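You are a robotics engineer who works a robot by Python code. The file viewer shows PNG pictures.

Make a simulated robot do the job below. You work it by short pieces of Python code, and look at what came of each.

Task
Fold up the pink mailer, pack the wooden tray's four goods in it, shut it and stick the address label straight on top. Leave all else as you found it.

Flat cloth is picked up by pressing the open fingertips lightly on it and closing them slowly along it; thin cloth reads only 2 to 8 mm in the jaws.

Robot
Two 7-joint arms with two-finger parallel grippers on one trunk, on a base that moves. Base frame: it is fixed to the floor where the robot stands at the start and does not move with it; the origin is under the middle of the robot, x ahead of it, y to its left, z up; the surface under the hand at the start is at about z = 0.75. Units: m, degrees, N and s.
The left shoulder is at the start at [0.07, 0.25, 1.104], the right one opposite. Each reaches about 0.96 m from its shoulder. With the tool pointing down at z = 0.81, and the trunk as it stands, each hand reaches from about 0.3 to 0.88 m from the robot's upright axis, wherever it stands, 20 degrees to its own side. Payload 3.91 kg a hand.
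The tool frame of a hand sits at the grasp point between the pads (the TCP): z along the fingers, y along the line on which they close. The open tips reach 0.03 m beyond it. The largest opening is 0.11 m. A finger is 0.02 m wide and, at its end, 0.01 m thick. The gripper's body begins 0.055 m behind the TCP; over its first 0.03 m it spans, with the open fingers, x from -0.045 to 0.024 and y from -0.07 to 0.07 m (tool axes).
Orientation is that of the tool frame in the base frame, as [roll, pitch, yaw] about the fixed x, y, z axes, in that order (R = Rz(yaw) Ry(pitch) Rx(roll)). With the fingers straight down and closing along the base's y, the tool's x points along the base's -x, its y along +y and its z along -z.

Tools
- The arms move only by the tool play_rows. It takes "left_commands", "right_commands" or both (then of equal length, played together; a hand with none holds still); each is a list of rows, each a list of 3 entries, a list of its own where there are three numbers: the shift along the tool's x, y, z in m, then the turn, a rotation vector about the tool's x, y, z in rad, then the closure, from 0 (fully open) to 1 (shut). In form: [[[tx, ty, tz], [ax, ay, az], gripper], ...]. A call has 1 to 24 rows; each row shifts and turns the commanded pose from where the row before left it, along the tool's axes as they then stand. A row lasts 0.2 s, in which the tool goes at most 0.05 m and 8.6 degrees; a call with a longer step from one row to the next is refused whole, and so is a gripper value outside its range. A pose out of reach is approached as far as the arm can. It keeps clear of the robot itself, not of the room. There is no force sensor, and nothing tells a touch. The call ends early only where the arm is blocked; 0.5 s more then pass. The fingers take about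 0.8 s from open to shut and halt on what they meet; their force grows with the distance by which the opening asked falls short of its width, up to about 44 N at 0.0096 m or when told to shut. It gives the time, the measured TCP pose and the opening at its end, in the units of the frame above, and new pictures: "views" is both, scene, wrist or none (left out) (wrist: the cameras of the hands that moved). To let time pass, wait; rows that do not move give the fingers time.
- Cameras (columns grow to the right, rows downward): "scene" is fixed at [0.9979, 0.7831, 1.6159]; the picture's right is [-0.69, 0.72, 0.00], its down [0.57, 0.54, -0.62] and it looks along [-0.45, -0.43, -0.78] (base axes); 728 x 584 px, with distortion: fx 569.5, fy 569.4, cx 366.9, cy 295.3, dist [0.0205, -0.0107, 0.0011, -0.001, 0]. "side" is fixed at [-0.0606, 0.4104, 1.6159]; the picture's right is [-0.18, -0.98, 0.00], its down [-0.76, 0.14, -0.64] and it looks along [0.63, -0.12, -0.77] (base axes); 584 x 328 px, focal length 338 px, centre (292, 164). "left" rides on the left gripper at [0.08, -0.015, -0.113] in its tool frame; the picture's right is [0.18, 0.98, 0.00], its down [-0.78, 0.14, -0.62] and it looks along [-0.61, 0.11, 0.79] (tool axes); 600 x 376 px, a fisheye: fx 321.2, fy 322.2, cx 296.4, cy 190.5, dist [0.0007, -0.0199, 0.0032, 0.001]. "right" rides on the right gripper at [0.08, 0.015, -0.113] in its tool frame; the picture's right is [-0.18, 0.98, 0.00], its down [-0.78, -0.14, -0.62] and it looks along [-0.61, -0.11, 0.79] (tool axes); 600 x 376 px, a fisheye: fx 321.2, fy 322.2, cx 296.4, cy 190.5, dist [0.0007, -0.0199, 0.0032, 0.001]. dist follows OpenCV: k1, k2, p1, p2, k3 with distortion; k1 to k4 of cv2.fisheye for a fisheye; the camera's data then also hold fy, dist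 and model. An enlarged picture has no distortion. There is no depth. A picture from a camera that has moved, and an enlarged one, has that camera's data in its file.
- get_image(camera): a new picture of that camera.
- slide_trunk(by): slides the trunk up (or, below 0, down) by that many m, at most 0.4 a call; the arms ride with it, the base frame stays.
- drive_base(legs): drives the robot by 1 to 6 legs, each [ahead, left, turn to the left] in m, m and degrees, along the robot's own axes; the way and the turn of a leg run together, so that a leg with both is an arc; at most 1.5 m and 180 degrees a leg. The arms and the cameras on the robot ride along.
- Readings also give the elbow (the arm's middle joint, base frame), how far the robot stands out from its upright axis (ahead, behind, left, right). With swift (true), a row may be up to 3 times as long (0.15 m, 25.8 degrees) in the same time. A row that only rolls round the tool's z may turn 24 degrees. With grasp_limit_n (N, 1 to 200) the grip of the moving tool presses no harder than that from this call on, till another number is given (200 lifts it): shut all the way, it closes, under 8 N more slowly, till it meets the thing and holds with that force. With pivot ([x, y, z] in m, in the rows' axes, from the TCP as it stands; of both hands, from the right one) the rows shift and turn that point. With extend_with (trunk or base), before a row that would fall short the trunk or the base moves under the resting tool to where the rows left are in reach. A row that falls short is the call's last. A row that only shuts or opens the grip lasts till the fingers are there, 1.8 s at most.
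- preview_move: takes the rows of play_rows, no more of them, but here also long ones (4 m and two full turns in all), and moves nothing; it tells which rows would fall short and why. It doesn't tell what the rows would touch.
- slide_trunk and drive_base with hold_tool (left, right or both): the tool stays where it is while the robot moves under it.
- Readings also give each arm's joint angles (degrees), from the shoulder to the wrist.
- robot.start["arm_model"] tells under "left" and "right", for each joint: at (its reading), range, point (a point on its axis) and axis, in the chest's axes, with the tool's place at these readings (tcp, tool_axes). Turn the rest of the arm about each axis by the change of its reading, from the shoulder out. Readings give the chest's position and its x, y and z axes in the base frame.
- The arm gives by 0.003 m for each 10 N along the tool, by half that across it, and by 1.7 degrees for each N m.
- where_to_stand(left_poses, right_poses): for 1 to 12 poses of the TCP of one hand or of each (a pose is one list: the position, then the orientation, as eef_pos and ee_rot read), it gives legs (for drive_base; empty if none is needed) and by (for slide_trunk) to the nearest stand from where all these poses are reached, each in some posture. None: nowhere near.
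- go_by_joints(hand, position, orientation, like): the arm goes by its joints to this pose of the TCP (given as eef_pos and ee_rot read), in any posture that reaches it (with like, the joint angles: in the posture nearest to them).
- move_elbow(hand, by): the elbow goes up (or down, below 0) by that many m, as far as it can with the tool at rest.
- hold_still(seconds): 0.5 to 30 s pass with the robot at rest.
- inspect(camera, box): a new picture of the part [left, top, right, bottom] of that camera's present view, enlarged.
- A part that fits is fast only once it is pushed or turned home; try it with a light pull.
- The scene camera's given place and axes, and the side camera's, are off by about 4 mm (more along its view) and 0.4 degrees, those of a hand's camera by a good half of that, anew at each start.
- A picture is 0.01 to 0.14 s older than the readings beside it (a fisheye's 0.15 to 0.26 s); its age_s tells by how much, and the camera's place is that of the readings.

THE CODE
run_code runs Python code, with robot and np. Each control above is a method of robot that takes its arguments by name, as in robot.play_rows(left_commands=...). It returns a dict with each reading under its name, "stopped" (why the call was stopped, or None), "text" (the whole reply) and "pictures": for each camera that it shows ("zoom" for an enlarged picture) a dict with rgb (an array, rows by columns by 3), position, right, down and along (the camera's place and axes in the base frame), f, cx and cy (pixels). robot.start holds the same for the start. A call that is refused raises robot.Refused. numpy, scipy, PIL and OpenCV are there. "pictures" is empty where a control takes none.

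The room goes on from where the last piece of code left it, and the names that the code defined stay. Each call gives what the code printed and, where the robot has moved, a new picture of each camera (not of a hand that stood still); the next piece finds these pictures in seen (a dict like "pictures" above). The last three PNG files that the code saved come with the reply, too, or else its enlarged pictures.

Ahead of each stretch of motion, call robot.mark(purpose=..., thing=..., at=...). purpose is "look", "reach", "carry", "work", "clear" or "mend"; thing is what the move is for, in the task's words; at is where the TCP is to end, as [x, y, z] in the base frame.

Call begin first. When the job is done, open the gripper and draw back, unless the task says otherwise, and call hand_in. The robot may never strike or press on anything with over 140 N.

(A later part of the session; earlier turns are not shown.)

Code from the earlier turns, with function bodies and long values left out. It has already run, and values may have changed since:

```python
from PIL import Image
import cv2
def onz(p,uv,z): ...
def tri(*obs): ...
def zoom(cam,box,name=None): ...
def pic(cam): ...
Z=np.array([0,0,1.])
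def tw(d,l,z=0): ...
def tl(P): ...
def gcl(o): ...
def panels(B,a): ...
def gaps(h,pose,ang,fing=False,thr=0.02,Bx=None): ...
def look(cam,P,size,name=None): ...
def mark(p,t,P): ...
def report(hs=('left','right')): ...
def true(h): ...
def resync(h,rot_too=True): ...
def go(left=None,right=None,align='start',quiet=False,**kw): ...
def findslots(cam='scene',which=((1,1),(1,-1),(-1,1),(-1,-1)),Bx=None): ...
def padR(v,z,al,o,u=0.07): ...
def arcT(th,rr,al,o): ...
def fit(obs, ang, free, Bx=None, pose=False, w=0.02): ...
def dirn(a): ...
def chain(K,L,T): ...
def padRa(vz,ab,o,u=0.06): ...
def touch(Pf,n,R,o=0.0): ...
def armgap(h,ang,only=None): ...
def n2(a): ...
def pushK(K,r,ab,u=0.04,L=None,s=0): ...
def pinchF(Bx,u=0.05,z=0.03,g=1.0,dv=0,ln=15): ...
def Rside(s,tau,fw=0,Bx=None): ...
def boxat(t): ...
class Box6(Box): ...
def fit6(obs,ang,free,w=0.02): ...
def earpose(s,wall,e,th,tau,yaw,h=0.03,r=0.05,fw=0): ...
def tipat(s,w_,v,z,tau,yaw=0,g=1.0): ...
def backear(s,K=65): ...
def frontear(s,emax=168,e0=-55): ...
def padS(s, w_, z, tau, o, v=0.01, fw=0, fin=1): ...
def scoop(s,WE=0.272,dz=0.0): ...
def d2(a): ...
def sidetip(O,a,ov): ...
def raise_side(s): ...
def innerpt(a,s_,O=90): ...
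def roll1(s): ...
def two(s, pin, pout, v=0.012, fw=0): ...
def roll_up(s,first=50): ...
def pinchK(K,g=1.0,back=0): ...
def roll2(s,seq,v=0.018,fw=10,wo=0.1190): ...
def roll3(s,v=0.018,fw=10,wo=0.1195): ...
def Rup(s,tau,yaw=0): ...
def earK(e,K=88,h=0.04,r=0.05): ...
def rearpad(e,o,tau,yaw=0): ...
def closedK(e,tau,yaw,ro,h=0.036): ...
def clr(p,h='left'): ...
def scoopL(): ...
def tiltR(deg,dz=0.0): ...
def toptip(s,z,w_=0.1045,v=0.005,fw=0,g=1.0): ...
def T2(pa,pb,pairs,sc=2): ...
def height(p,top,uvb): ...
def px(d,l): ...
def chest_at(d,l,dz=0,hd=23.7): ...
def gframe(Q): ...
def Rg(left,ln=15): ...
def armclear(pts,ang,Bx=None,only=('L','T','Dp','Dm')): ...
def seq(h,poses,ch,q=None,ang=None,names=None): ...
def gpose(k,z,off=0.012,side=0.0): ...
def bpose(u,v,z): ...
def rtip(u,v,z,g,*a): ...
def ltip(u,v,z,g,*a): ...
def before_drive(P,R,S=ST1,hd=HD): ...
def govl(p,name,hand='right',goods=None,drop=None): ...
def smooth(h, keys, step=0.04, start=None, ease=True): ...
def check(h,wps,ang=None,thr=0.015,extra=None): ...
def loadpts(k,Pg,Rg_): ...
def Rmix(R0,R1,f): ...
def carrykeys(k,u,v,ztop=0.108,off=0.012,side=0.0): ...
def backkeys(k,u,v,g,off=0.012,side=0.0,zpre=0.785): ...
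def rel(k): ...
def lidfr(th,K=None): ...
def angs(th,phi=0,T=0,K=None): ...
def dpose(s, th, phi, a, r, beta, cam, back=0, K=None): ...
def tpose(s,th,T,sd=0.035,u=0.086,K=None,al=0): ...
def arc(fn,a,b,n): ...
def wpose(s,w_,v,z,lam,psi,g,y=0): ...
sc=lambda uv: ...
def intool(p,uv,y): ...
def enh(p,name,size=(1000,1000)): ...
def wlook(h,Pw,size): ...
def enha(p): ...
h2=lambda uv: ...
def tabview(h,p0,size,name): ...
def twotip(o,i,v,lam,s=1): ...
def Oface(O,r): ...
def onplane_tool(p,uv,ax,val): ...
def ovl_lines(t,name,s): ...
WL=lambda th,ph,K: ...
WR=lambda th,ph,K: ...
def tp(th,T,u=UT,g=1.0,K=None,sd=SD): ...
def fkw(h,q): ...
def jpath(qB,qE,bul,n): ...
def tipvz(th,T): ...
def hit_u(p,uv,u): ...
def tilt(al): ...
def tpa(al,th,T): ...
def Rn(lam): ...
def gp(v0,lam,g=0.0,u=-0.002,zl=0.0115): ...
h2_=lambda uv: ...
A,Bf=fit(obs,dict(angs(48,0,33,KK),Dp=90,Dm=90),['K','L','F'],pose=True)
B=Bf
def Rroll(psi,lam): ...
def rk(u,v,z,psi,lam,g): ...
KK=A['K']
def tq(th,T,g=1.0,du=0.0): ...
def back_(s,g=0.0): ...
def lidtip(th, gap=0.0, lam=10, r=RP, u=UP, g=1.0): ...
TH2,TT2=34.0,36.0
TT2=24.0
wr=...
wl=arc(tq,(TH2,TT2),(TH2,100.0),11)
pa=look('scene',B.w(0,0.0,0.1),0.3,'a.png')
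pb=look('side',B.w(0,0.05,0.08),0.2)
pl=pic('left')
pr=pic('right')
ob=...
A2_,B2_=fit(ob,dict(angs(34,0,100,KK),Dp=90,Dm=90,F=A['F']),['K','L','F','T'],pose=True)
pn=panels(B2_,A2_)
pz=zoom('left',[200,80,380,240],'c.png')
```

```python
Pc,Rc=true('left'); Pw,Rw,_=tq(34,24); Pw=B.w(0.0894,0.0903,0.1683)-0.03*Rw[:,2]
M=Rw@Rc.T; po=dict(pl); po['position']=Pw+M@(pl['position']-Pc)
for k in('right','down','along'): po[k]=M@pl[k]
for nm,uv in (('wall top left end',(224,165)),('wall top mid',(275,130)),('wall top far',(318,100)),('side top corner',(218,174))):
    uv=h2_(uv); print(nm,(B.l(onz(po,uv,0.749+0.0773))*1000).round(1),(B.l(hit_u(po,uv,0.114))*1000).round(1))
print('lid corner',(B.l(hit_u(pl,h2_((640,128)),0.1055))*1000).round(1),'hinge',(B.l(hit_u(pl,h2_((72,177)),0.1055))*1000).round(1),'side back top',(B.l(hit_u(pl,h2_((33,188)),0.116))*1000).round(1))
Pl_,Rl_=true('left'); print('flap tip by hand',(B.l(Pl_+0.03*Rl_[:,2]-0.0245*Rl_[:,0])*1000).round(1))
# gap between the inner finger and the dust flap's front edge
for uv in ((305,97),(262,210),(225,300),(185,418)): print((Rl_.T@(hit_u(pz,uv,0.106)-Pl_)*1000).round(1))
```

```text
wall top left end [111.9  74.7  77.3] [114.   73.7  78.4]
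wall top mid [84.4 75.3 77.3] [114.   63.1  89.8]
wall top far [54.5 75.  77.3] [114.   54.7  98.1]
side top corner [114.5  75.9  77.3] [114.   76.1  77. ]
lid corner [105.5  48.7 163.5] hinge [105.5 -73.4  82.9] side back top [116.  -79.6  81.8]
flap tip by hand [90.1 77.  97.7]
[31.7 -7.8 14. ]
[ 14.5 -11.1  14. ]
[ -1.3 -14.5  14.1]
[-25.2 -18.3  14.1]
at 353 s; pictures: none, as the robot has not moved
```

```python
def sh(w,dv): return (w[0]+dv*B.V,)+tuple(w[1:])
st=[(33.0,101.2,-0.002),(31.0,102.2,-0.004),(29.0,102.5,-0.005)]
wl=[sh(tq(t,T),dv) for t,T,dv in st]; wr=[sh(lidtip(t,gap=-0.0008),dv) for t,T,dv in st]
mark('work','tuck flap of the mailer',wl[-1][0])
go(left=wl,right=wr)
pb=look('side',B.w(0,0.05,0.08),0.2); Image.fromarray(cv2.resize(pb['rgb'],None,fx=2,fy=2,interpolation=cv2.INTER_CUBIC)).save('b.png'); pl=pic('left'); Image.fromarray(cv2.resize(pl['rgb'],None,fx=2,fy=2,interpolation=cv2.INTER_CUBIC)).save('c.png'); pz=zoom('right',[40,0,220,130],'a.png')
```

```text
left tip(box) [ 90.1  64.3 107. ] err [-0.3  1.5  0.4] read-cam [-0.2 -0.1  0.1] rot err [ 0.1 -0.2 -0.4] open 0.002 q [ 42.  29. -38.  70. -47.  73. -70.]
right tip(box) [-21.1 -15.8 120.3] err [-1.1 -0.4  2.4] read-cam [ 0.1 -0.3  0.1] rot err [ 0.1  0.  -0.3] open 0.0 q [ 101.    7. -113.   65.  -79.   70. -122.]
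at 354 s; pictures: scene, right, left, side, b.png, c.png, a.png
```

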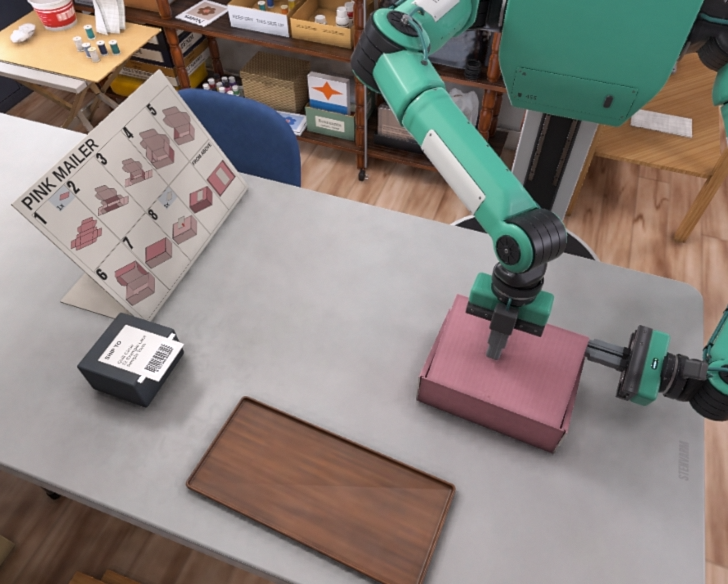

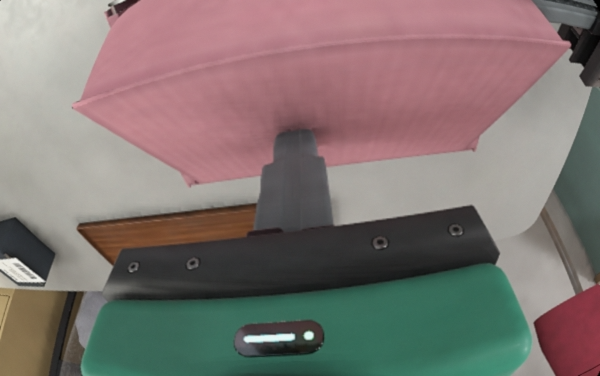

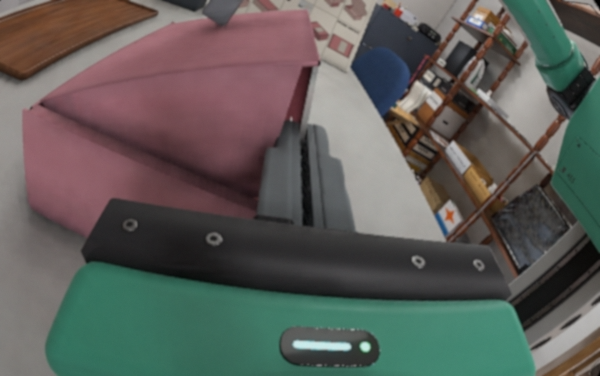

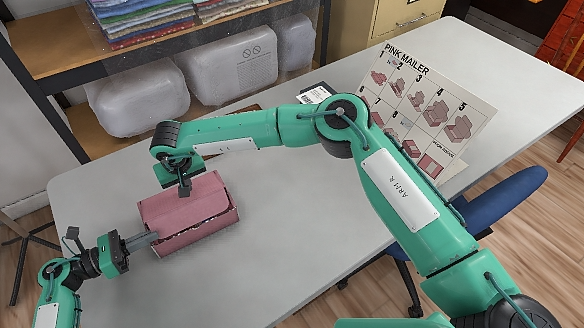

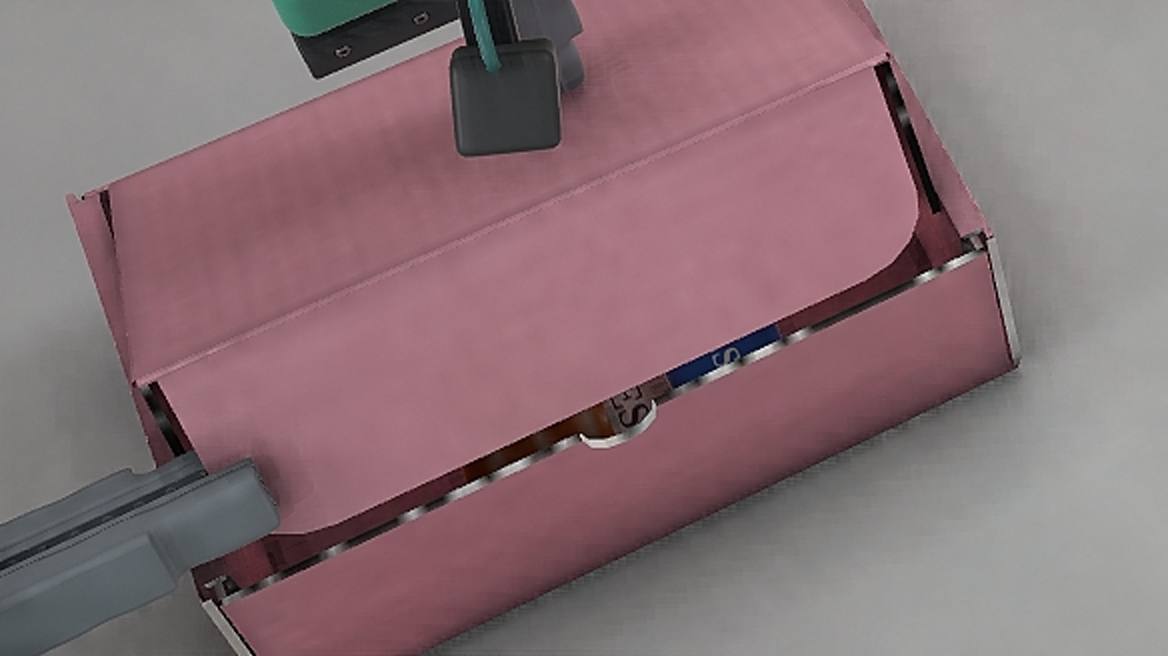

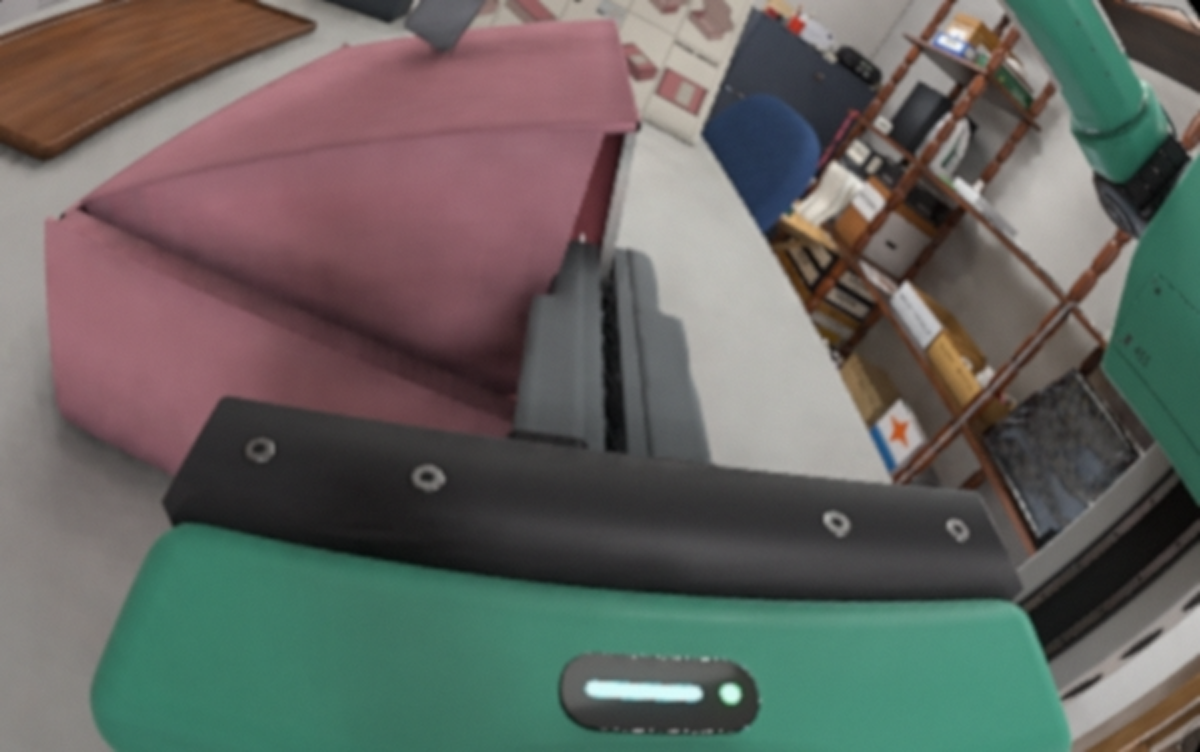

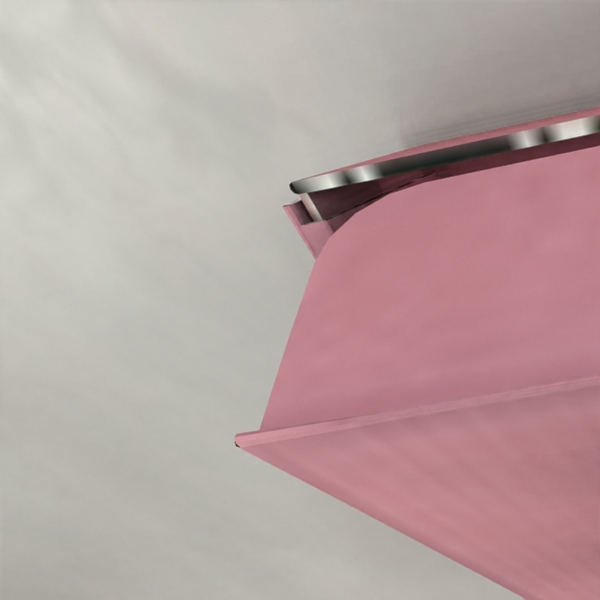

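```python
st=[(27.5,102.8,-0.0055),(25.8,102.8,-0.0055),(24.3,102.5,-0.0055)]
wl=[sh(tq(t,T),dv) for t,T,dv in st]; wr=[sh(lidtip(t,gap=-0.0008),dv) for t,T,dv in st]
mark('work','tuck flap of the mailer',wl[-1][0])
go(left=wl,right=wr)
pb=look('side',B.w(0,0.05,0.08),0.2); Image.fromarray(cv2.resize(pb['rgb'],None,fx=2,fy=2,interpolation=cv2.INTER_CUBIC)).save('b.png'); pz=zoom('right',[40,0,220,130],'a.png')
```

```text
left tip(box) [90.2 63.7 95.9] err [-0.2 -0.5  0.8] read-cam [-0.2  0.1  0.7] rot err [-0.1 -0.1 -0.5] open 0.002 q [ 42.  28. -38.  68. -47.  74. -76.]
right tip(box) [-21.4 -14.3 115. ] err [-1.3 -1.3  3. ] read-cam [ 0.   0.5 -0.5] rot err [ 0.1  0.  -0.3] open 0.0 q [ 101.    8. -114.   65.  -80.   70. -122.]
at 355 s; pictures: scene, right, left, side, b.png, a.png
```

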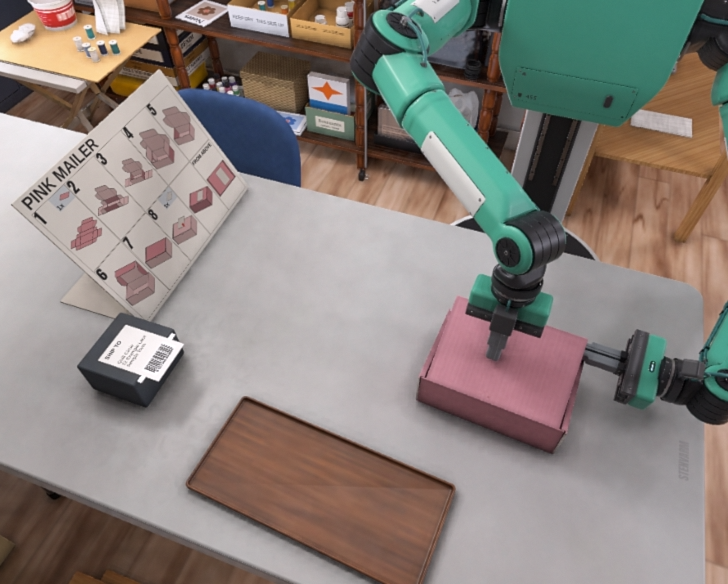

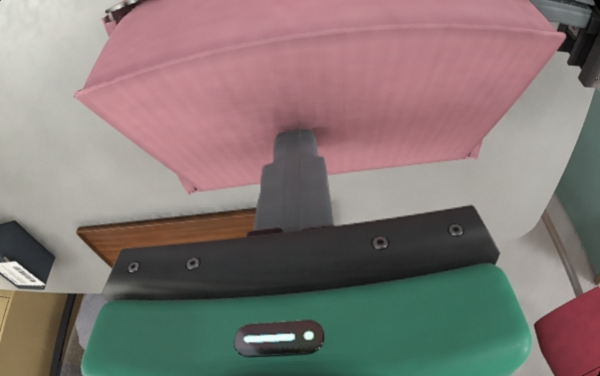

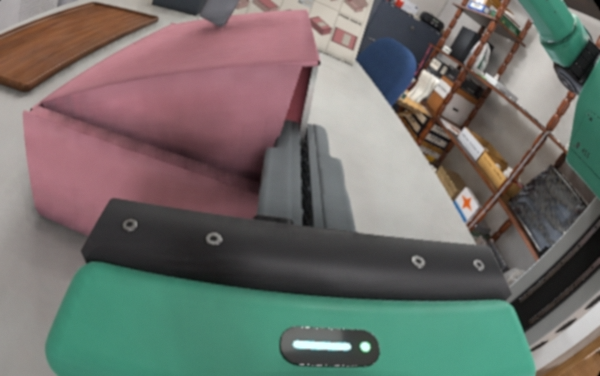

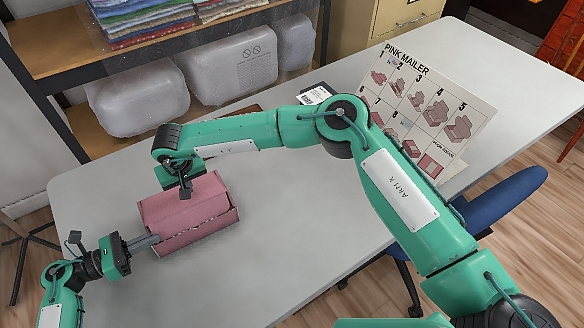

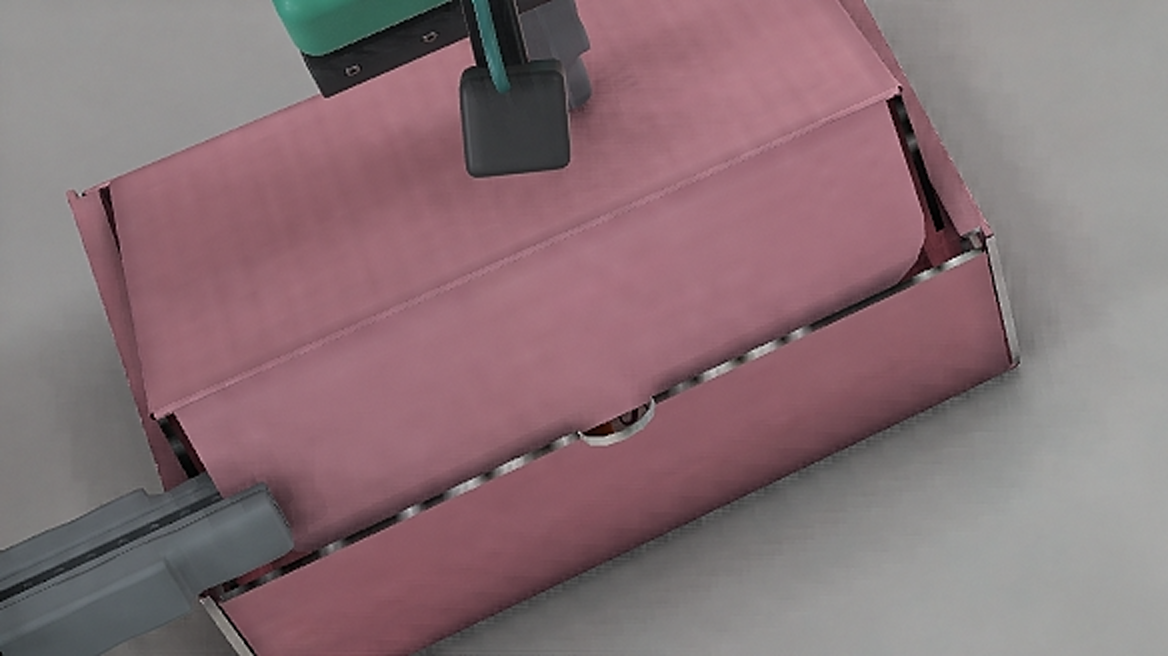

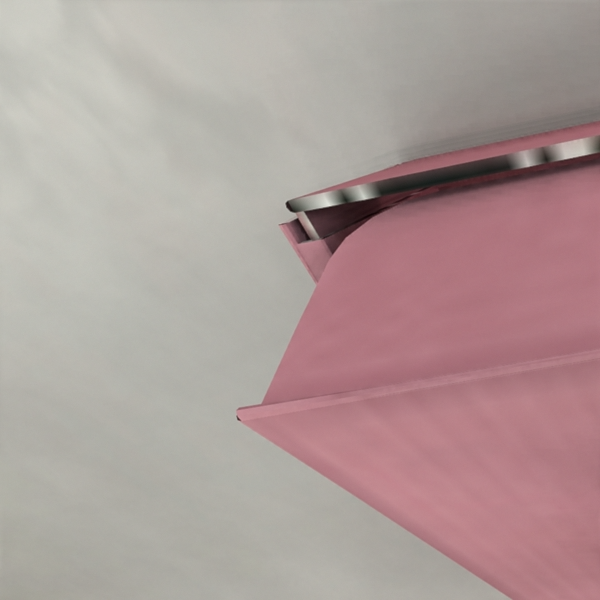

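```python
w0=sh(tq(23.1,102.2),-0.0055); go(left=[w0],right=[sh(lidtip(23.1,gap=-0.0008),-0.0055)],quiet=True)
P,R=w0[:2]; g8=gcl(0.008); print(g8, R[:,1]@B.V)
wl=[(P+0.0015*R[:,1],R,g8),(P+0.0033*R[:,1],R,g8,0.045,8,2),(P+0.0036*R[:,1]+0.012*B.U,R,g8),(P+0.0036*R[:,1]+0.045*B.U+0.004*Z,R,g8)]
mark('clear','tuck flap of the mailer',wl[-1][0])
go(left=wl,grasp_limit_n=30); report(['right'])
pb=look('side',B.w(0,0.05,0.08),0.2); Image.fromarray(cv2.resize(pb['rgb'],None,fx=2,fy=2,interpolation=cv2.INTER_CUBIC)).save('b.png'); pz=zoom('right',[40,0,220,130],'a.png')
```

```text
0.9272727272727272 0.9819587126964437
left tip(box) [135.2  68.1  99.7] err [-0.2 -0.1  2.7] read-cam [-0.2 -0.5 -0.1] rot err [-0.1  0.3  0. ] open 0.008 q [ 41.  31. -36.  67. -46.  78. -78.]
right tip(box) [-20.4 -11.8 111.3] err [-0.4  0.4  0.9] read-cam [-0.1 -0.5  0.5] rot err [ 0.1  0.1 -0.3] open 0.0 q [ 101.    8. -114.   65.  -80.   69. -122.]
at 357 s; pictures: scene, left, side, b.png, a.png
```

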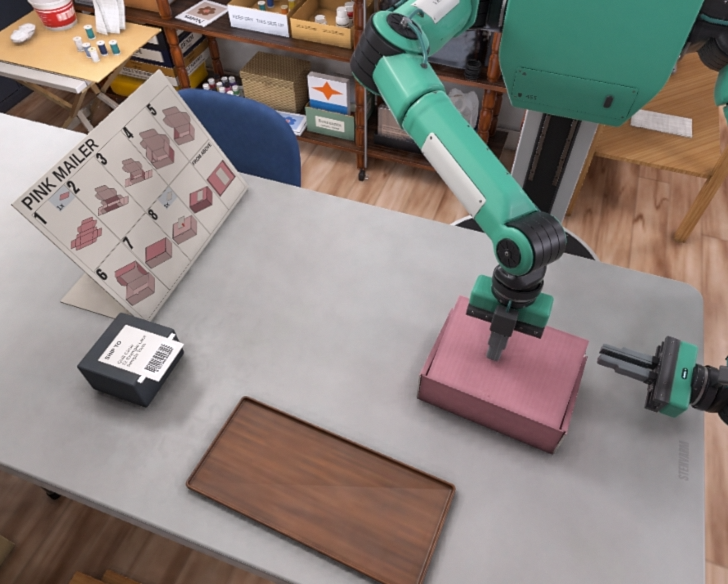

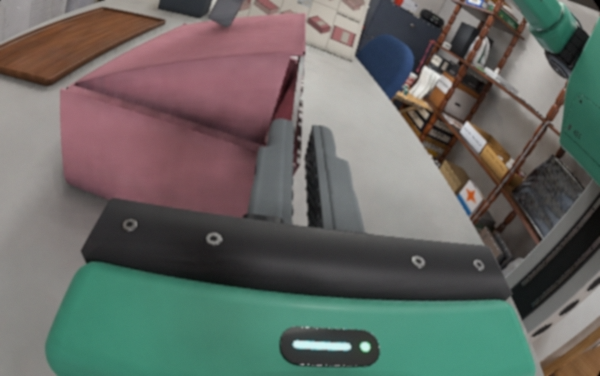

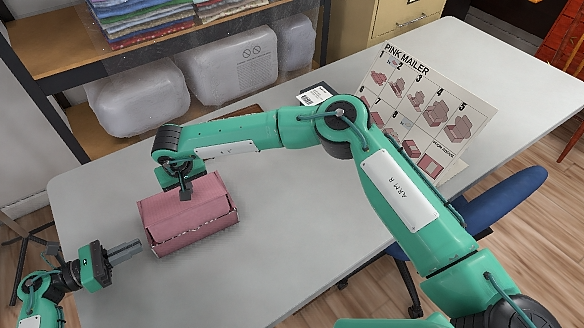

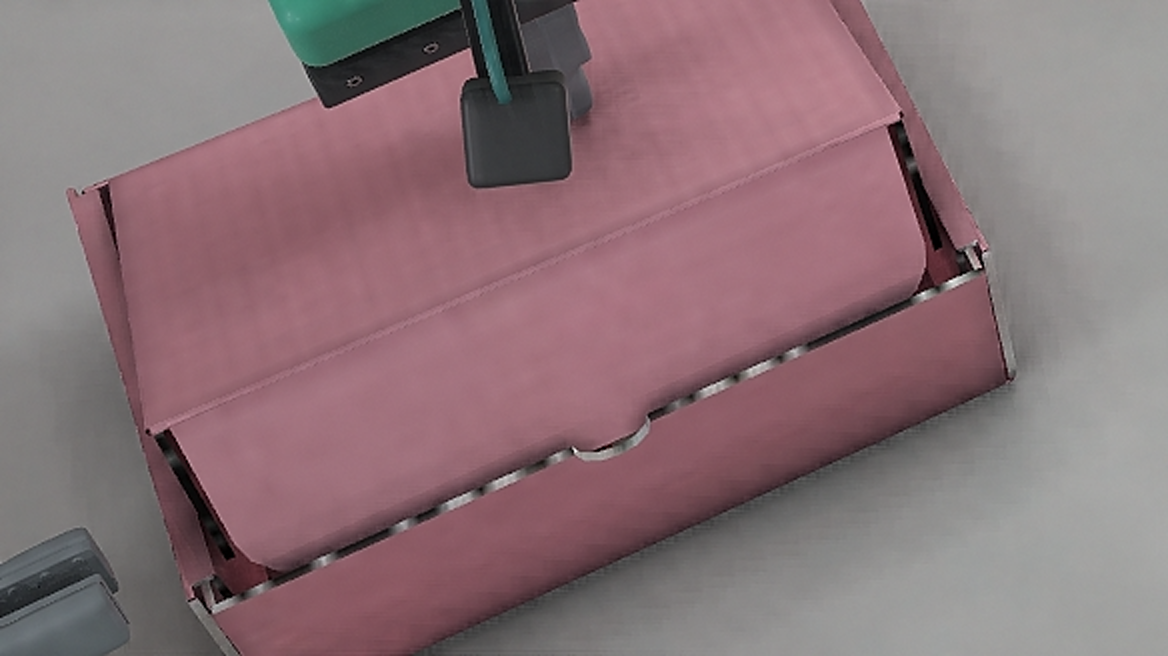

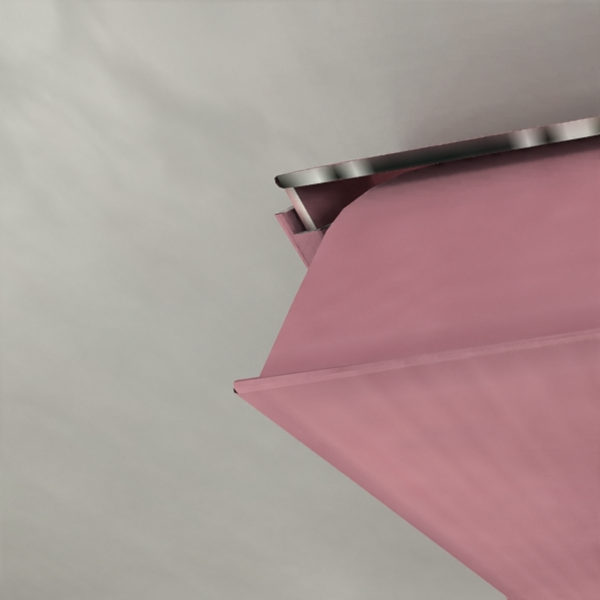

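```python
wr=[sh(lidtip(t,gap=-0.0008),-0.0055) for t in (20,16,12,8,4.5,2)]
mark('work','lid of the mailer',wr[-1][0])
go(right=wr)
pb=look('side',B.w(0,0.02,0.07),0.22); Image.fromarray(cv2.resize(pb['rgb'],None,fx=2,fy=2,interpolation=cv2.INTER_CUBIC)).save('b.png'); pa=look('scene',B.w(0,0.0,0.06),0.26,'a.png'); pl=pic('left'); Image.fromarray(cv2.resize(pl['rgb'],None,fx=2,fy=2,interpolation=cv2.INTER_CUBIC)).save('c.png')
```

```text
right tip(box) [-19.4  -4.9  83.1] err [0.6 0.7 1.2] read-cam [0.9 0.1 0.4] rot err [-0.   0.2 -0.4] open 0.0 q [  99.    8. -114.   66.  -81.   67. -120.]
at 359 s; pictures: scene, right, side, b.png, a.png, c.png
```

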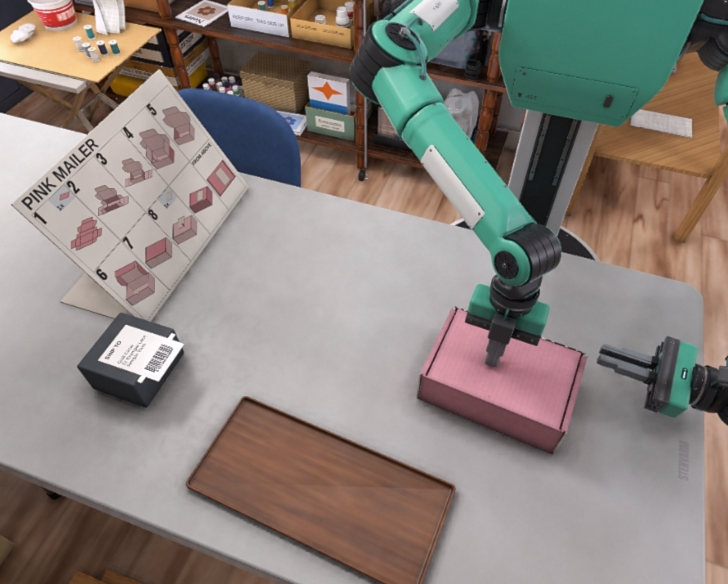

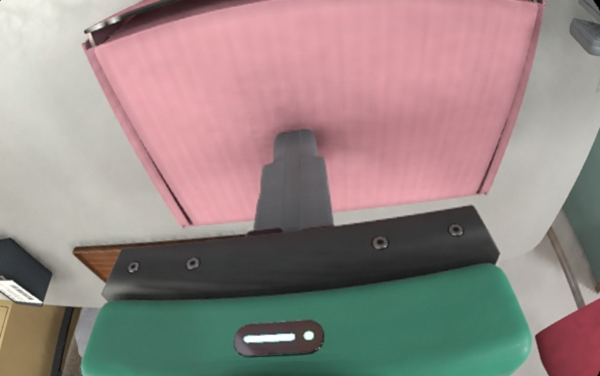

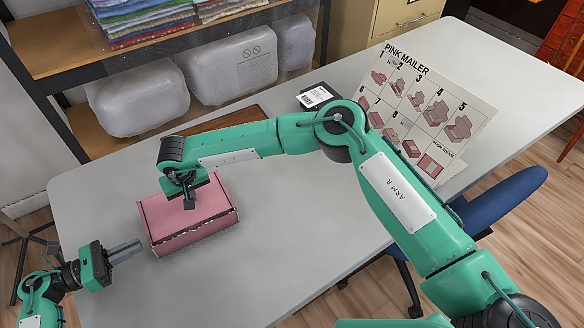

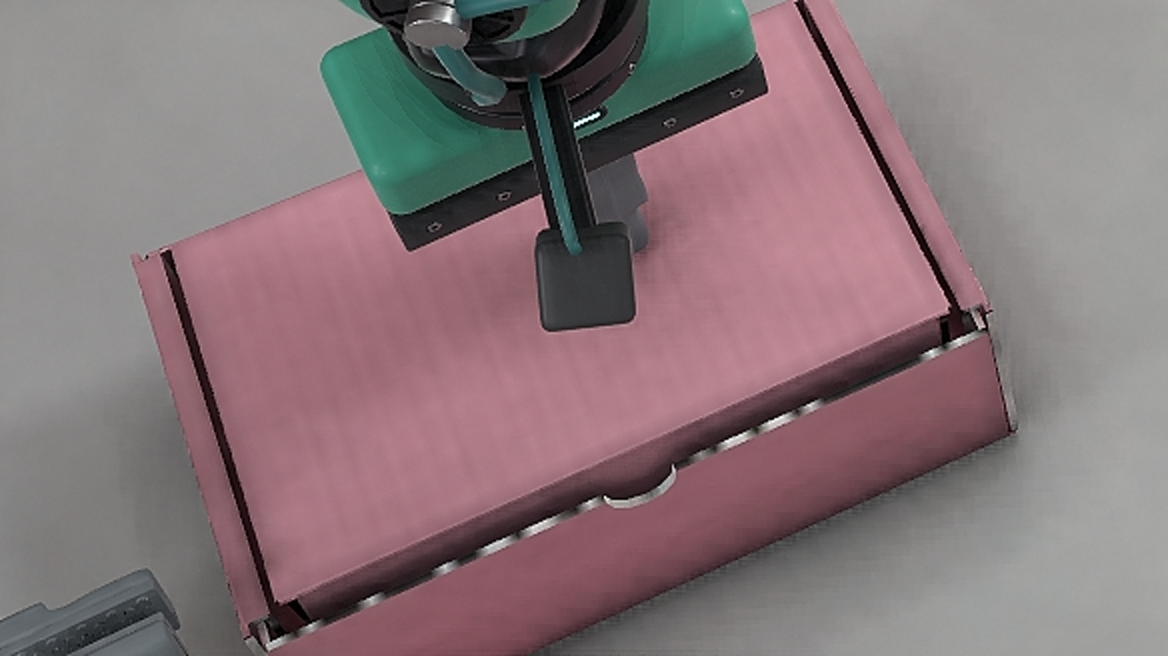

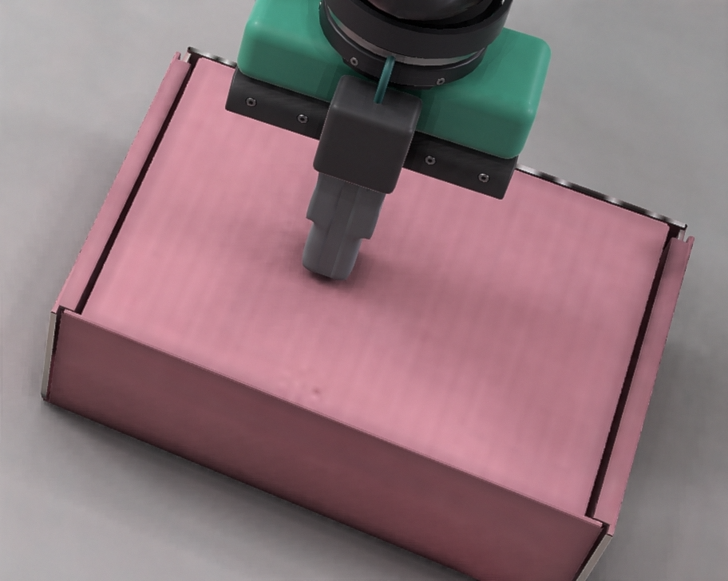

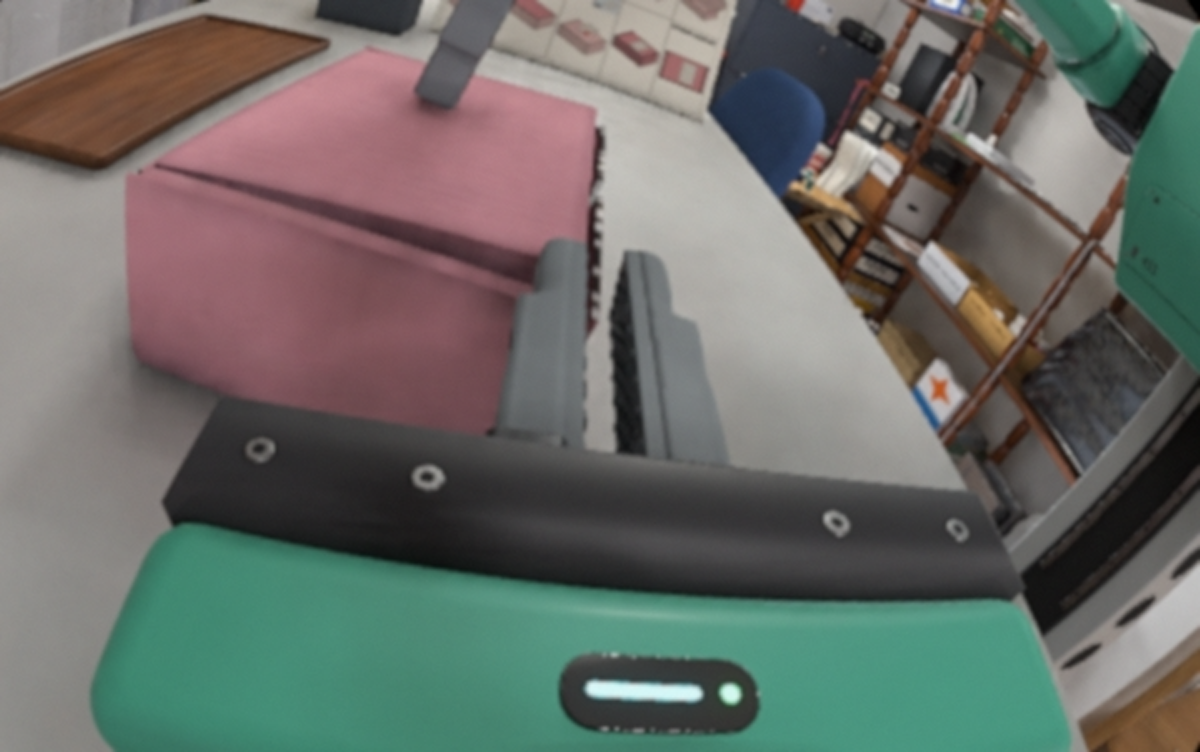

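```python
wr=[sh(lidtip(t,gap=-0.0008),-0.0055) for t in (0,-1.5,-2.5)]
mark('work','lid of the mailer',wr[-1][0])
go(right=wr)
pb=look('side',B.w(0,0.02,0.07),0.22); Image.fromarray(cv2.resize(pb['rgb'],None,fx=2,fy=2,interpolation=cv2.INTER_CUBIC)).save('b.png'); pl=pic('left'); Image.fromarray(cv2.resize(pl['rgb'],None,fx=2,fy=2,interpolation=cv2.INTER_CUBIC)).save('c.png')
```

```text
right tip(box) [-19.9  -5.8  78.1] err [ 0.  -0.1  2.5] read-cam [0.  0.6 0.4] rot err [-0.1  0.1 -0.4] open 0.0 q [  98.    8. -115.   66.  -82.   67. -120.]
at 359 s; pictures: scene, right, side, b.png, c.png
```

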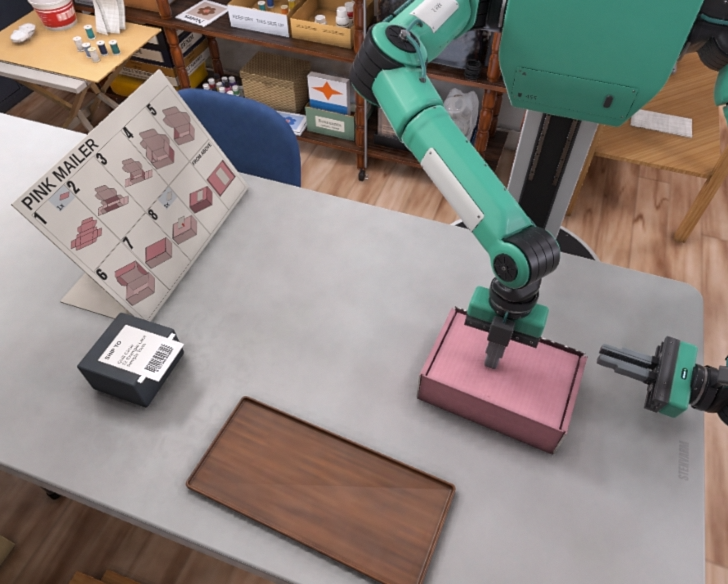

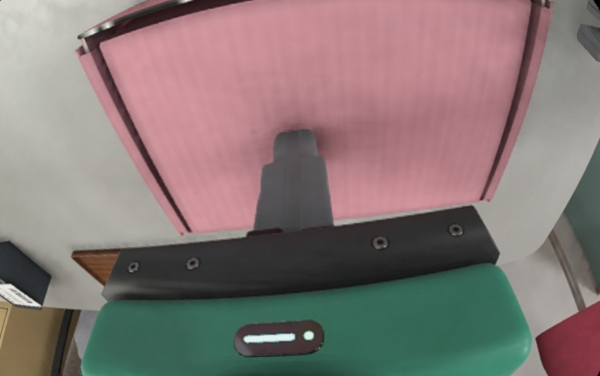

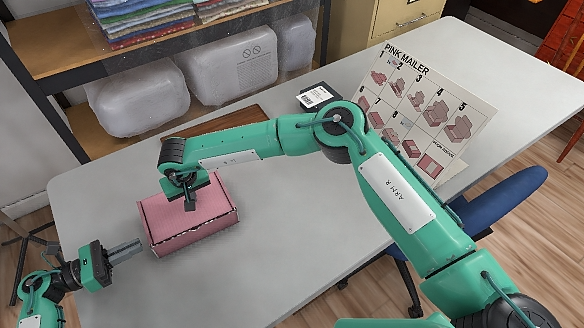

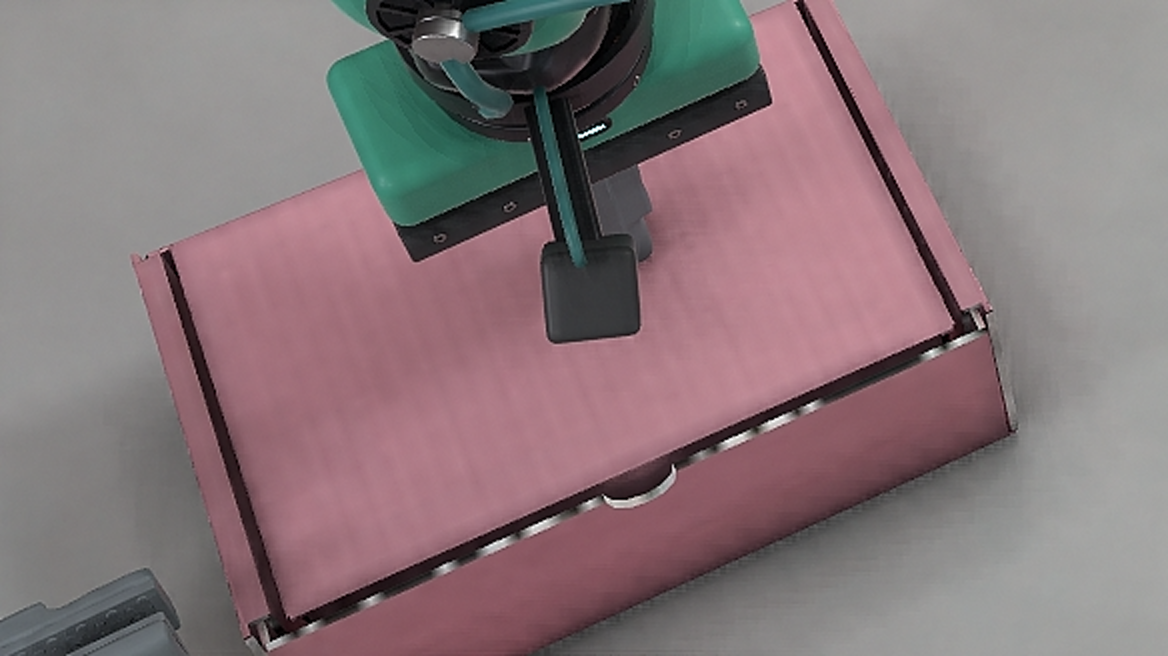

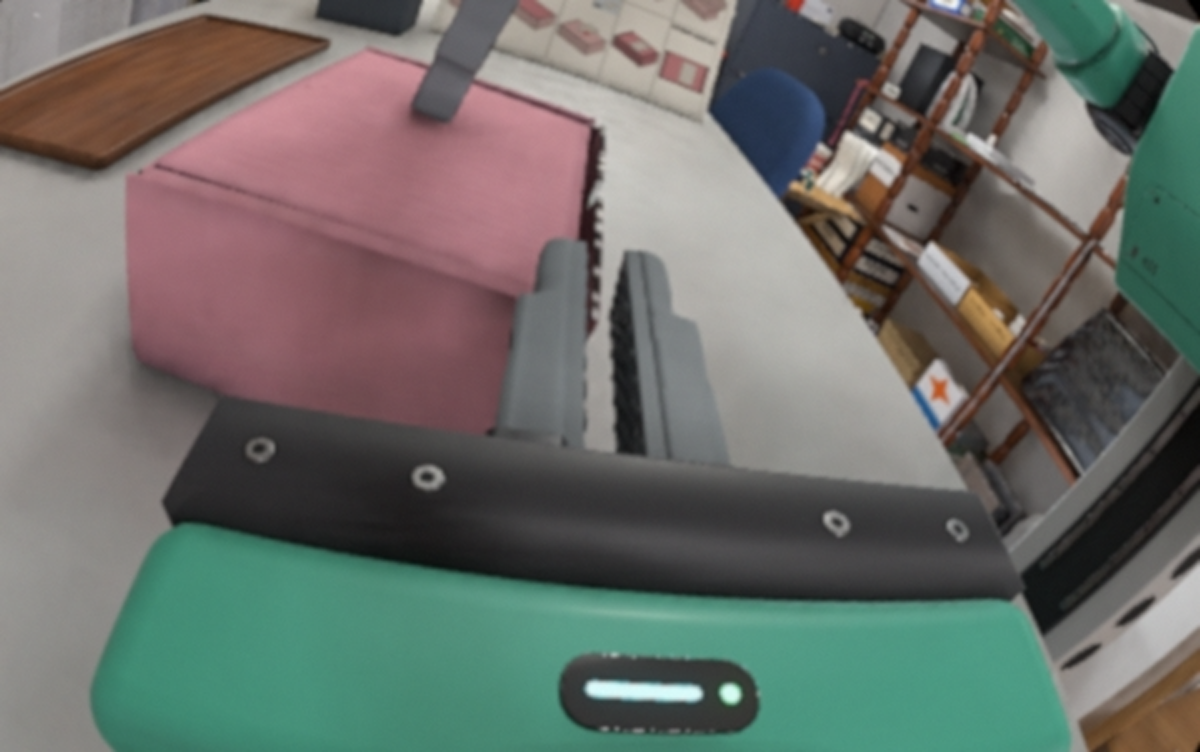

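```python
PD=tw(0.51,-0.24,0.81)
la=look('scene',PD,0.19,'a.png'); lb=look('side',PD,0.19); Image.fromarray(cv2.resize(lb['rgb'],None,fx=2,fy=2,interpolation=cv2.INTER_CUBIC)).save('b.png')
lc=zoom('right',[0,230,80,320],'c.png')
```

```text
at 359 s; pictures: a.png, b.png, c.png
```

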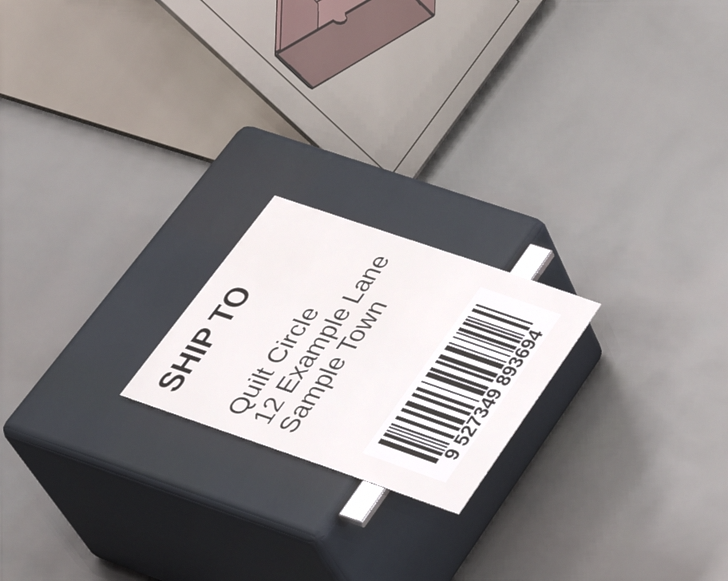

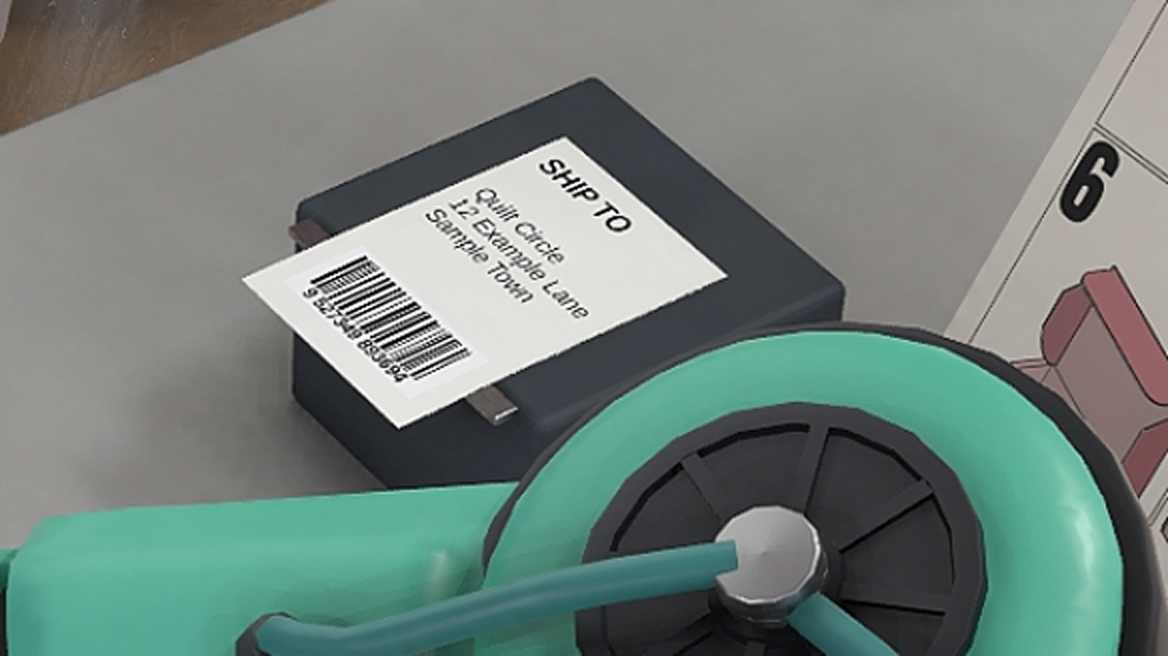

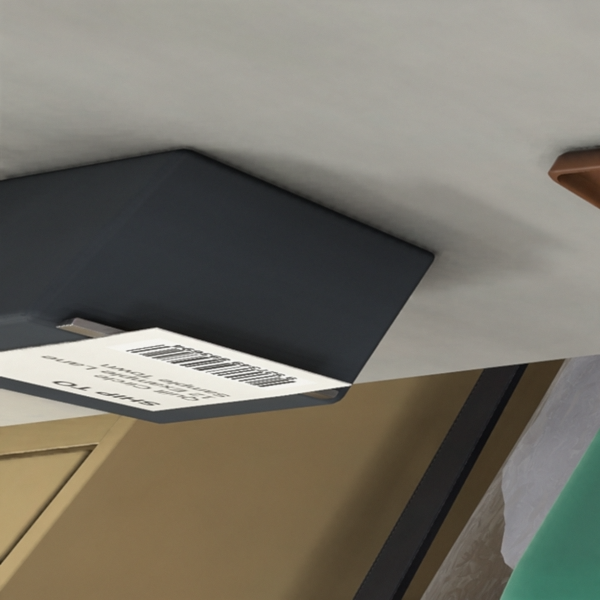

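```python
print('label: top-far, top-near, bar-near, bar-far corners')
LB=T2(la,lb,[((120,395),(566,137)),((275,196),(728,275)),((601,304),(400,428)),((460,514),(243,278))])
print('edges',[round(np.linalg.norm(LB[i]-LB[(i+1)%4]),4) for i in range(4)])
print('bar'); BAR=T2(la,lb,[((554,253),(495,418)),((362,523),(290,229)),((531,244),(518,406))])
print('body'); BD=T2(la,lb,[((5,430),(595,77)),((243,128),(844,285))])
for uv,i in (((159,328),2),((352,385),3),((153,411),0)):
    X,e=tri((lc,uv),(la,[(120,395),(275,196),(601,304),(460,514)][i])); print(i,tl(X).round(4),np.round(e,4))
lz=look('scene',tw(0.12,-0.34,0.85),0.22,'a.png')
```

```text
label: top-far, top-near, bar-near, bar-far corners
[0.9374 0.1155 0.8225] [ 0.571  -0.2789  0.8225] [0.0001 0.0001]
[0.8676 0.0856 0.8227] [ 0.495  -0.2776  0.8227] [0.0002 0.0002]
[0.8223 0.1903 0.8216] [ 0.4966 -0.1635  0.8216] [0.0002 0.0002]
[0.892  0.2208 0.8221] [ 0.5727 -0.1643  0.8221] [0.0005 0.0005]
edges [np.float64(0.076), np.float64(0.1141), np.float64(0.0761), np.float64(0.1146)]
bar
[0.8212 0.1641 0.8216] [ 0.4849 -0.1869  0.8216] [0.0005 0.0005]
[0.9125 0.2028 0.8211] [ 0.5841 -0.1891  0.8211] [0.0001 0.0001]
[0.8242 0.1569 0.8223] [ 0.4847 -0.1947  0.8223] [0.0005 0.0005]
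body
[0.9665 0.0996 0.8201] [ 0.591  -0.3053  0.8201] [0.0004 0.0004]
[0.8599 0.0535 0.8205] [ 0.4748 -0.3037  0.8205] [0.0002 0.0002]
2 [ 0.4995 -0.1607  0.8233] [0.002 0.002]
3 [ 0.5746 -0.1617  0.8235] [0.0014 0.0014]
0 [ 0.5731 -0.2762  0.8243] [0.0014 0.0014]
at 359 s; pictures: a.png
```

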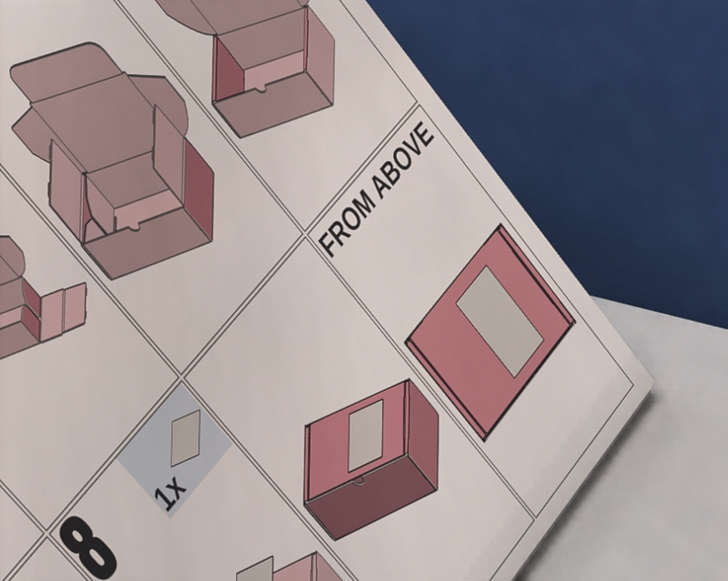

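```python
lz=zoom('scene',[198,155,242,200],'a.png'); lz2=zoom('scene',[150,185,205,248],'b.png')
lz3=look('side',tw(0.2,-0.33,0.83),0.25,'c.png')
```

```text
at 359 s; pictures: a.png, b.png, c.png
```

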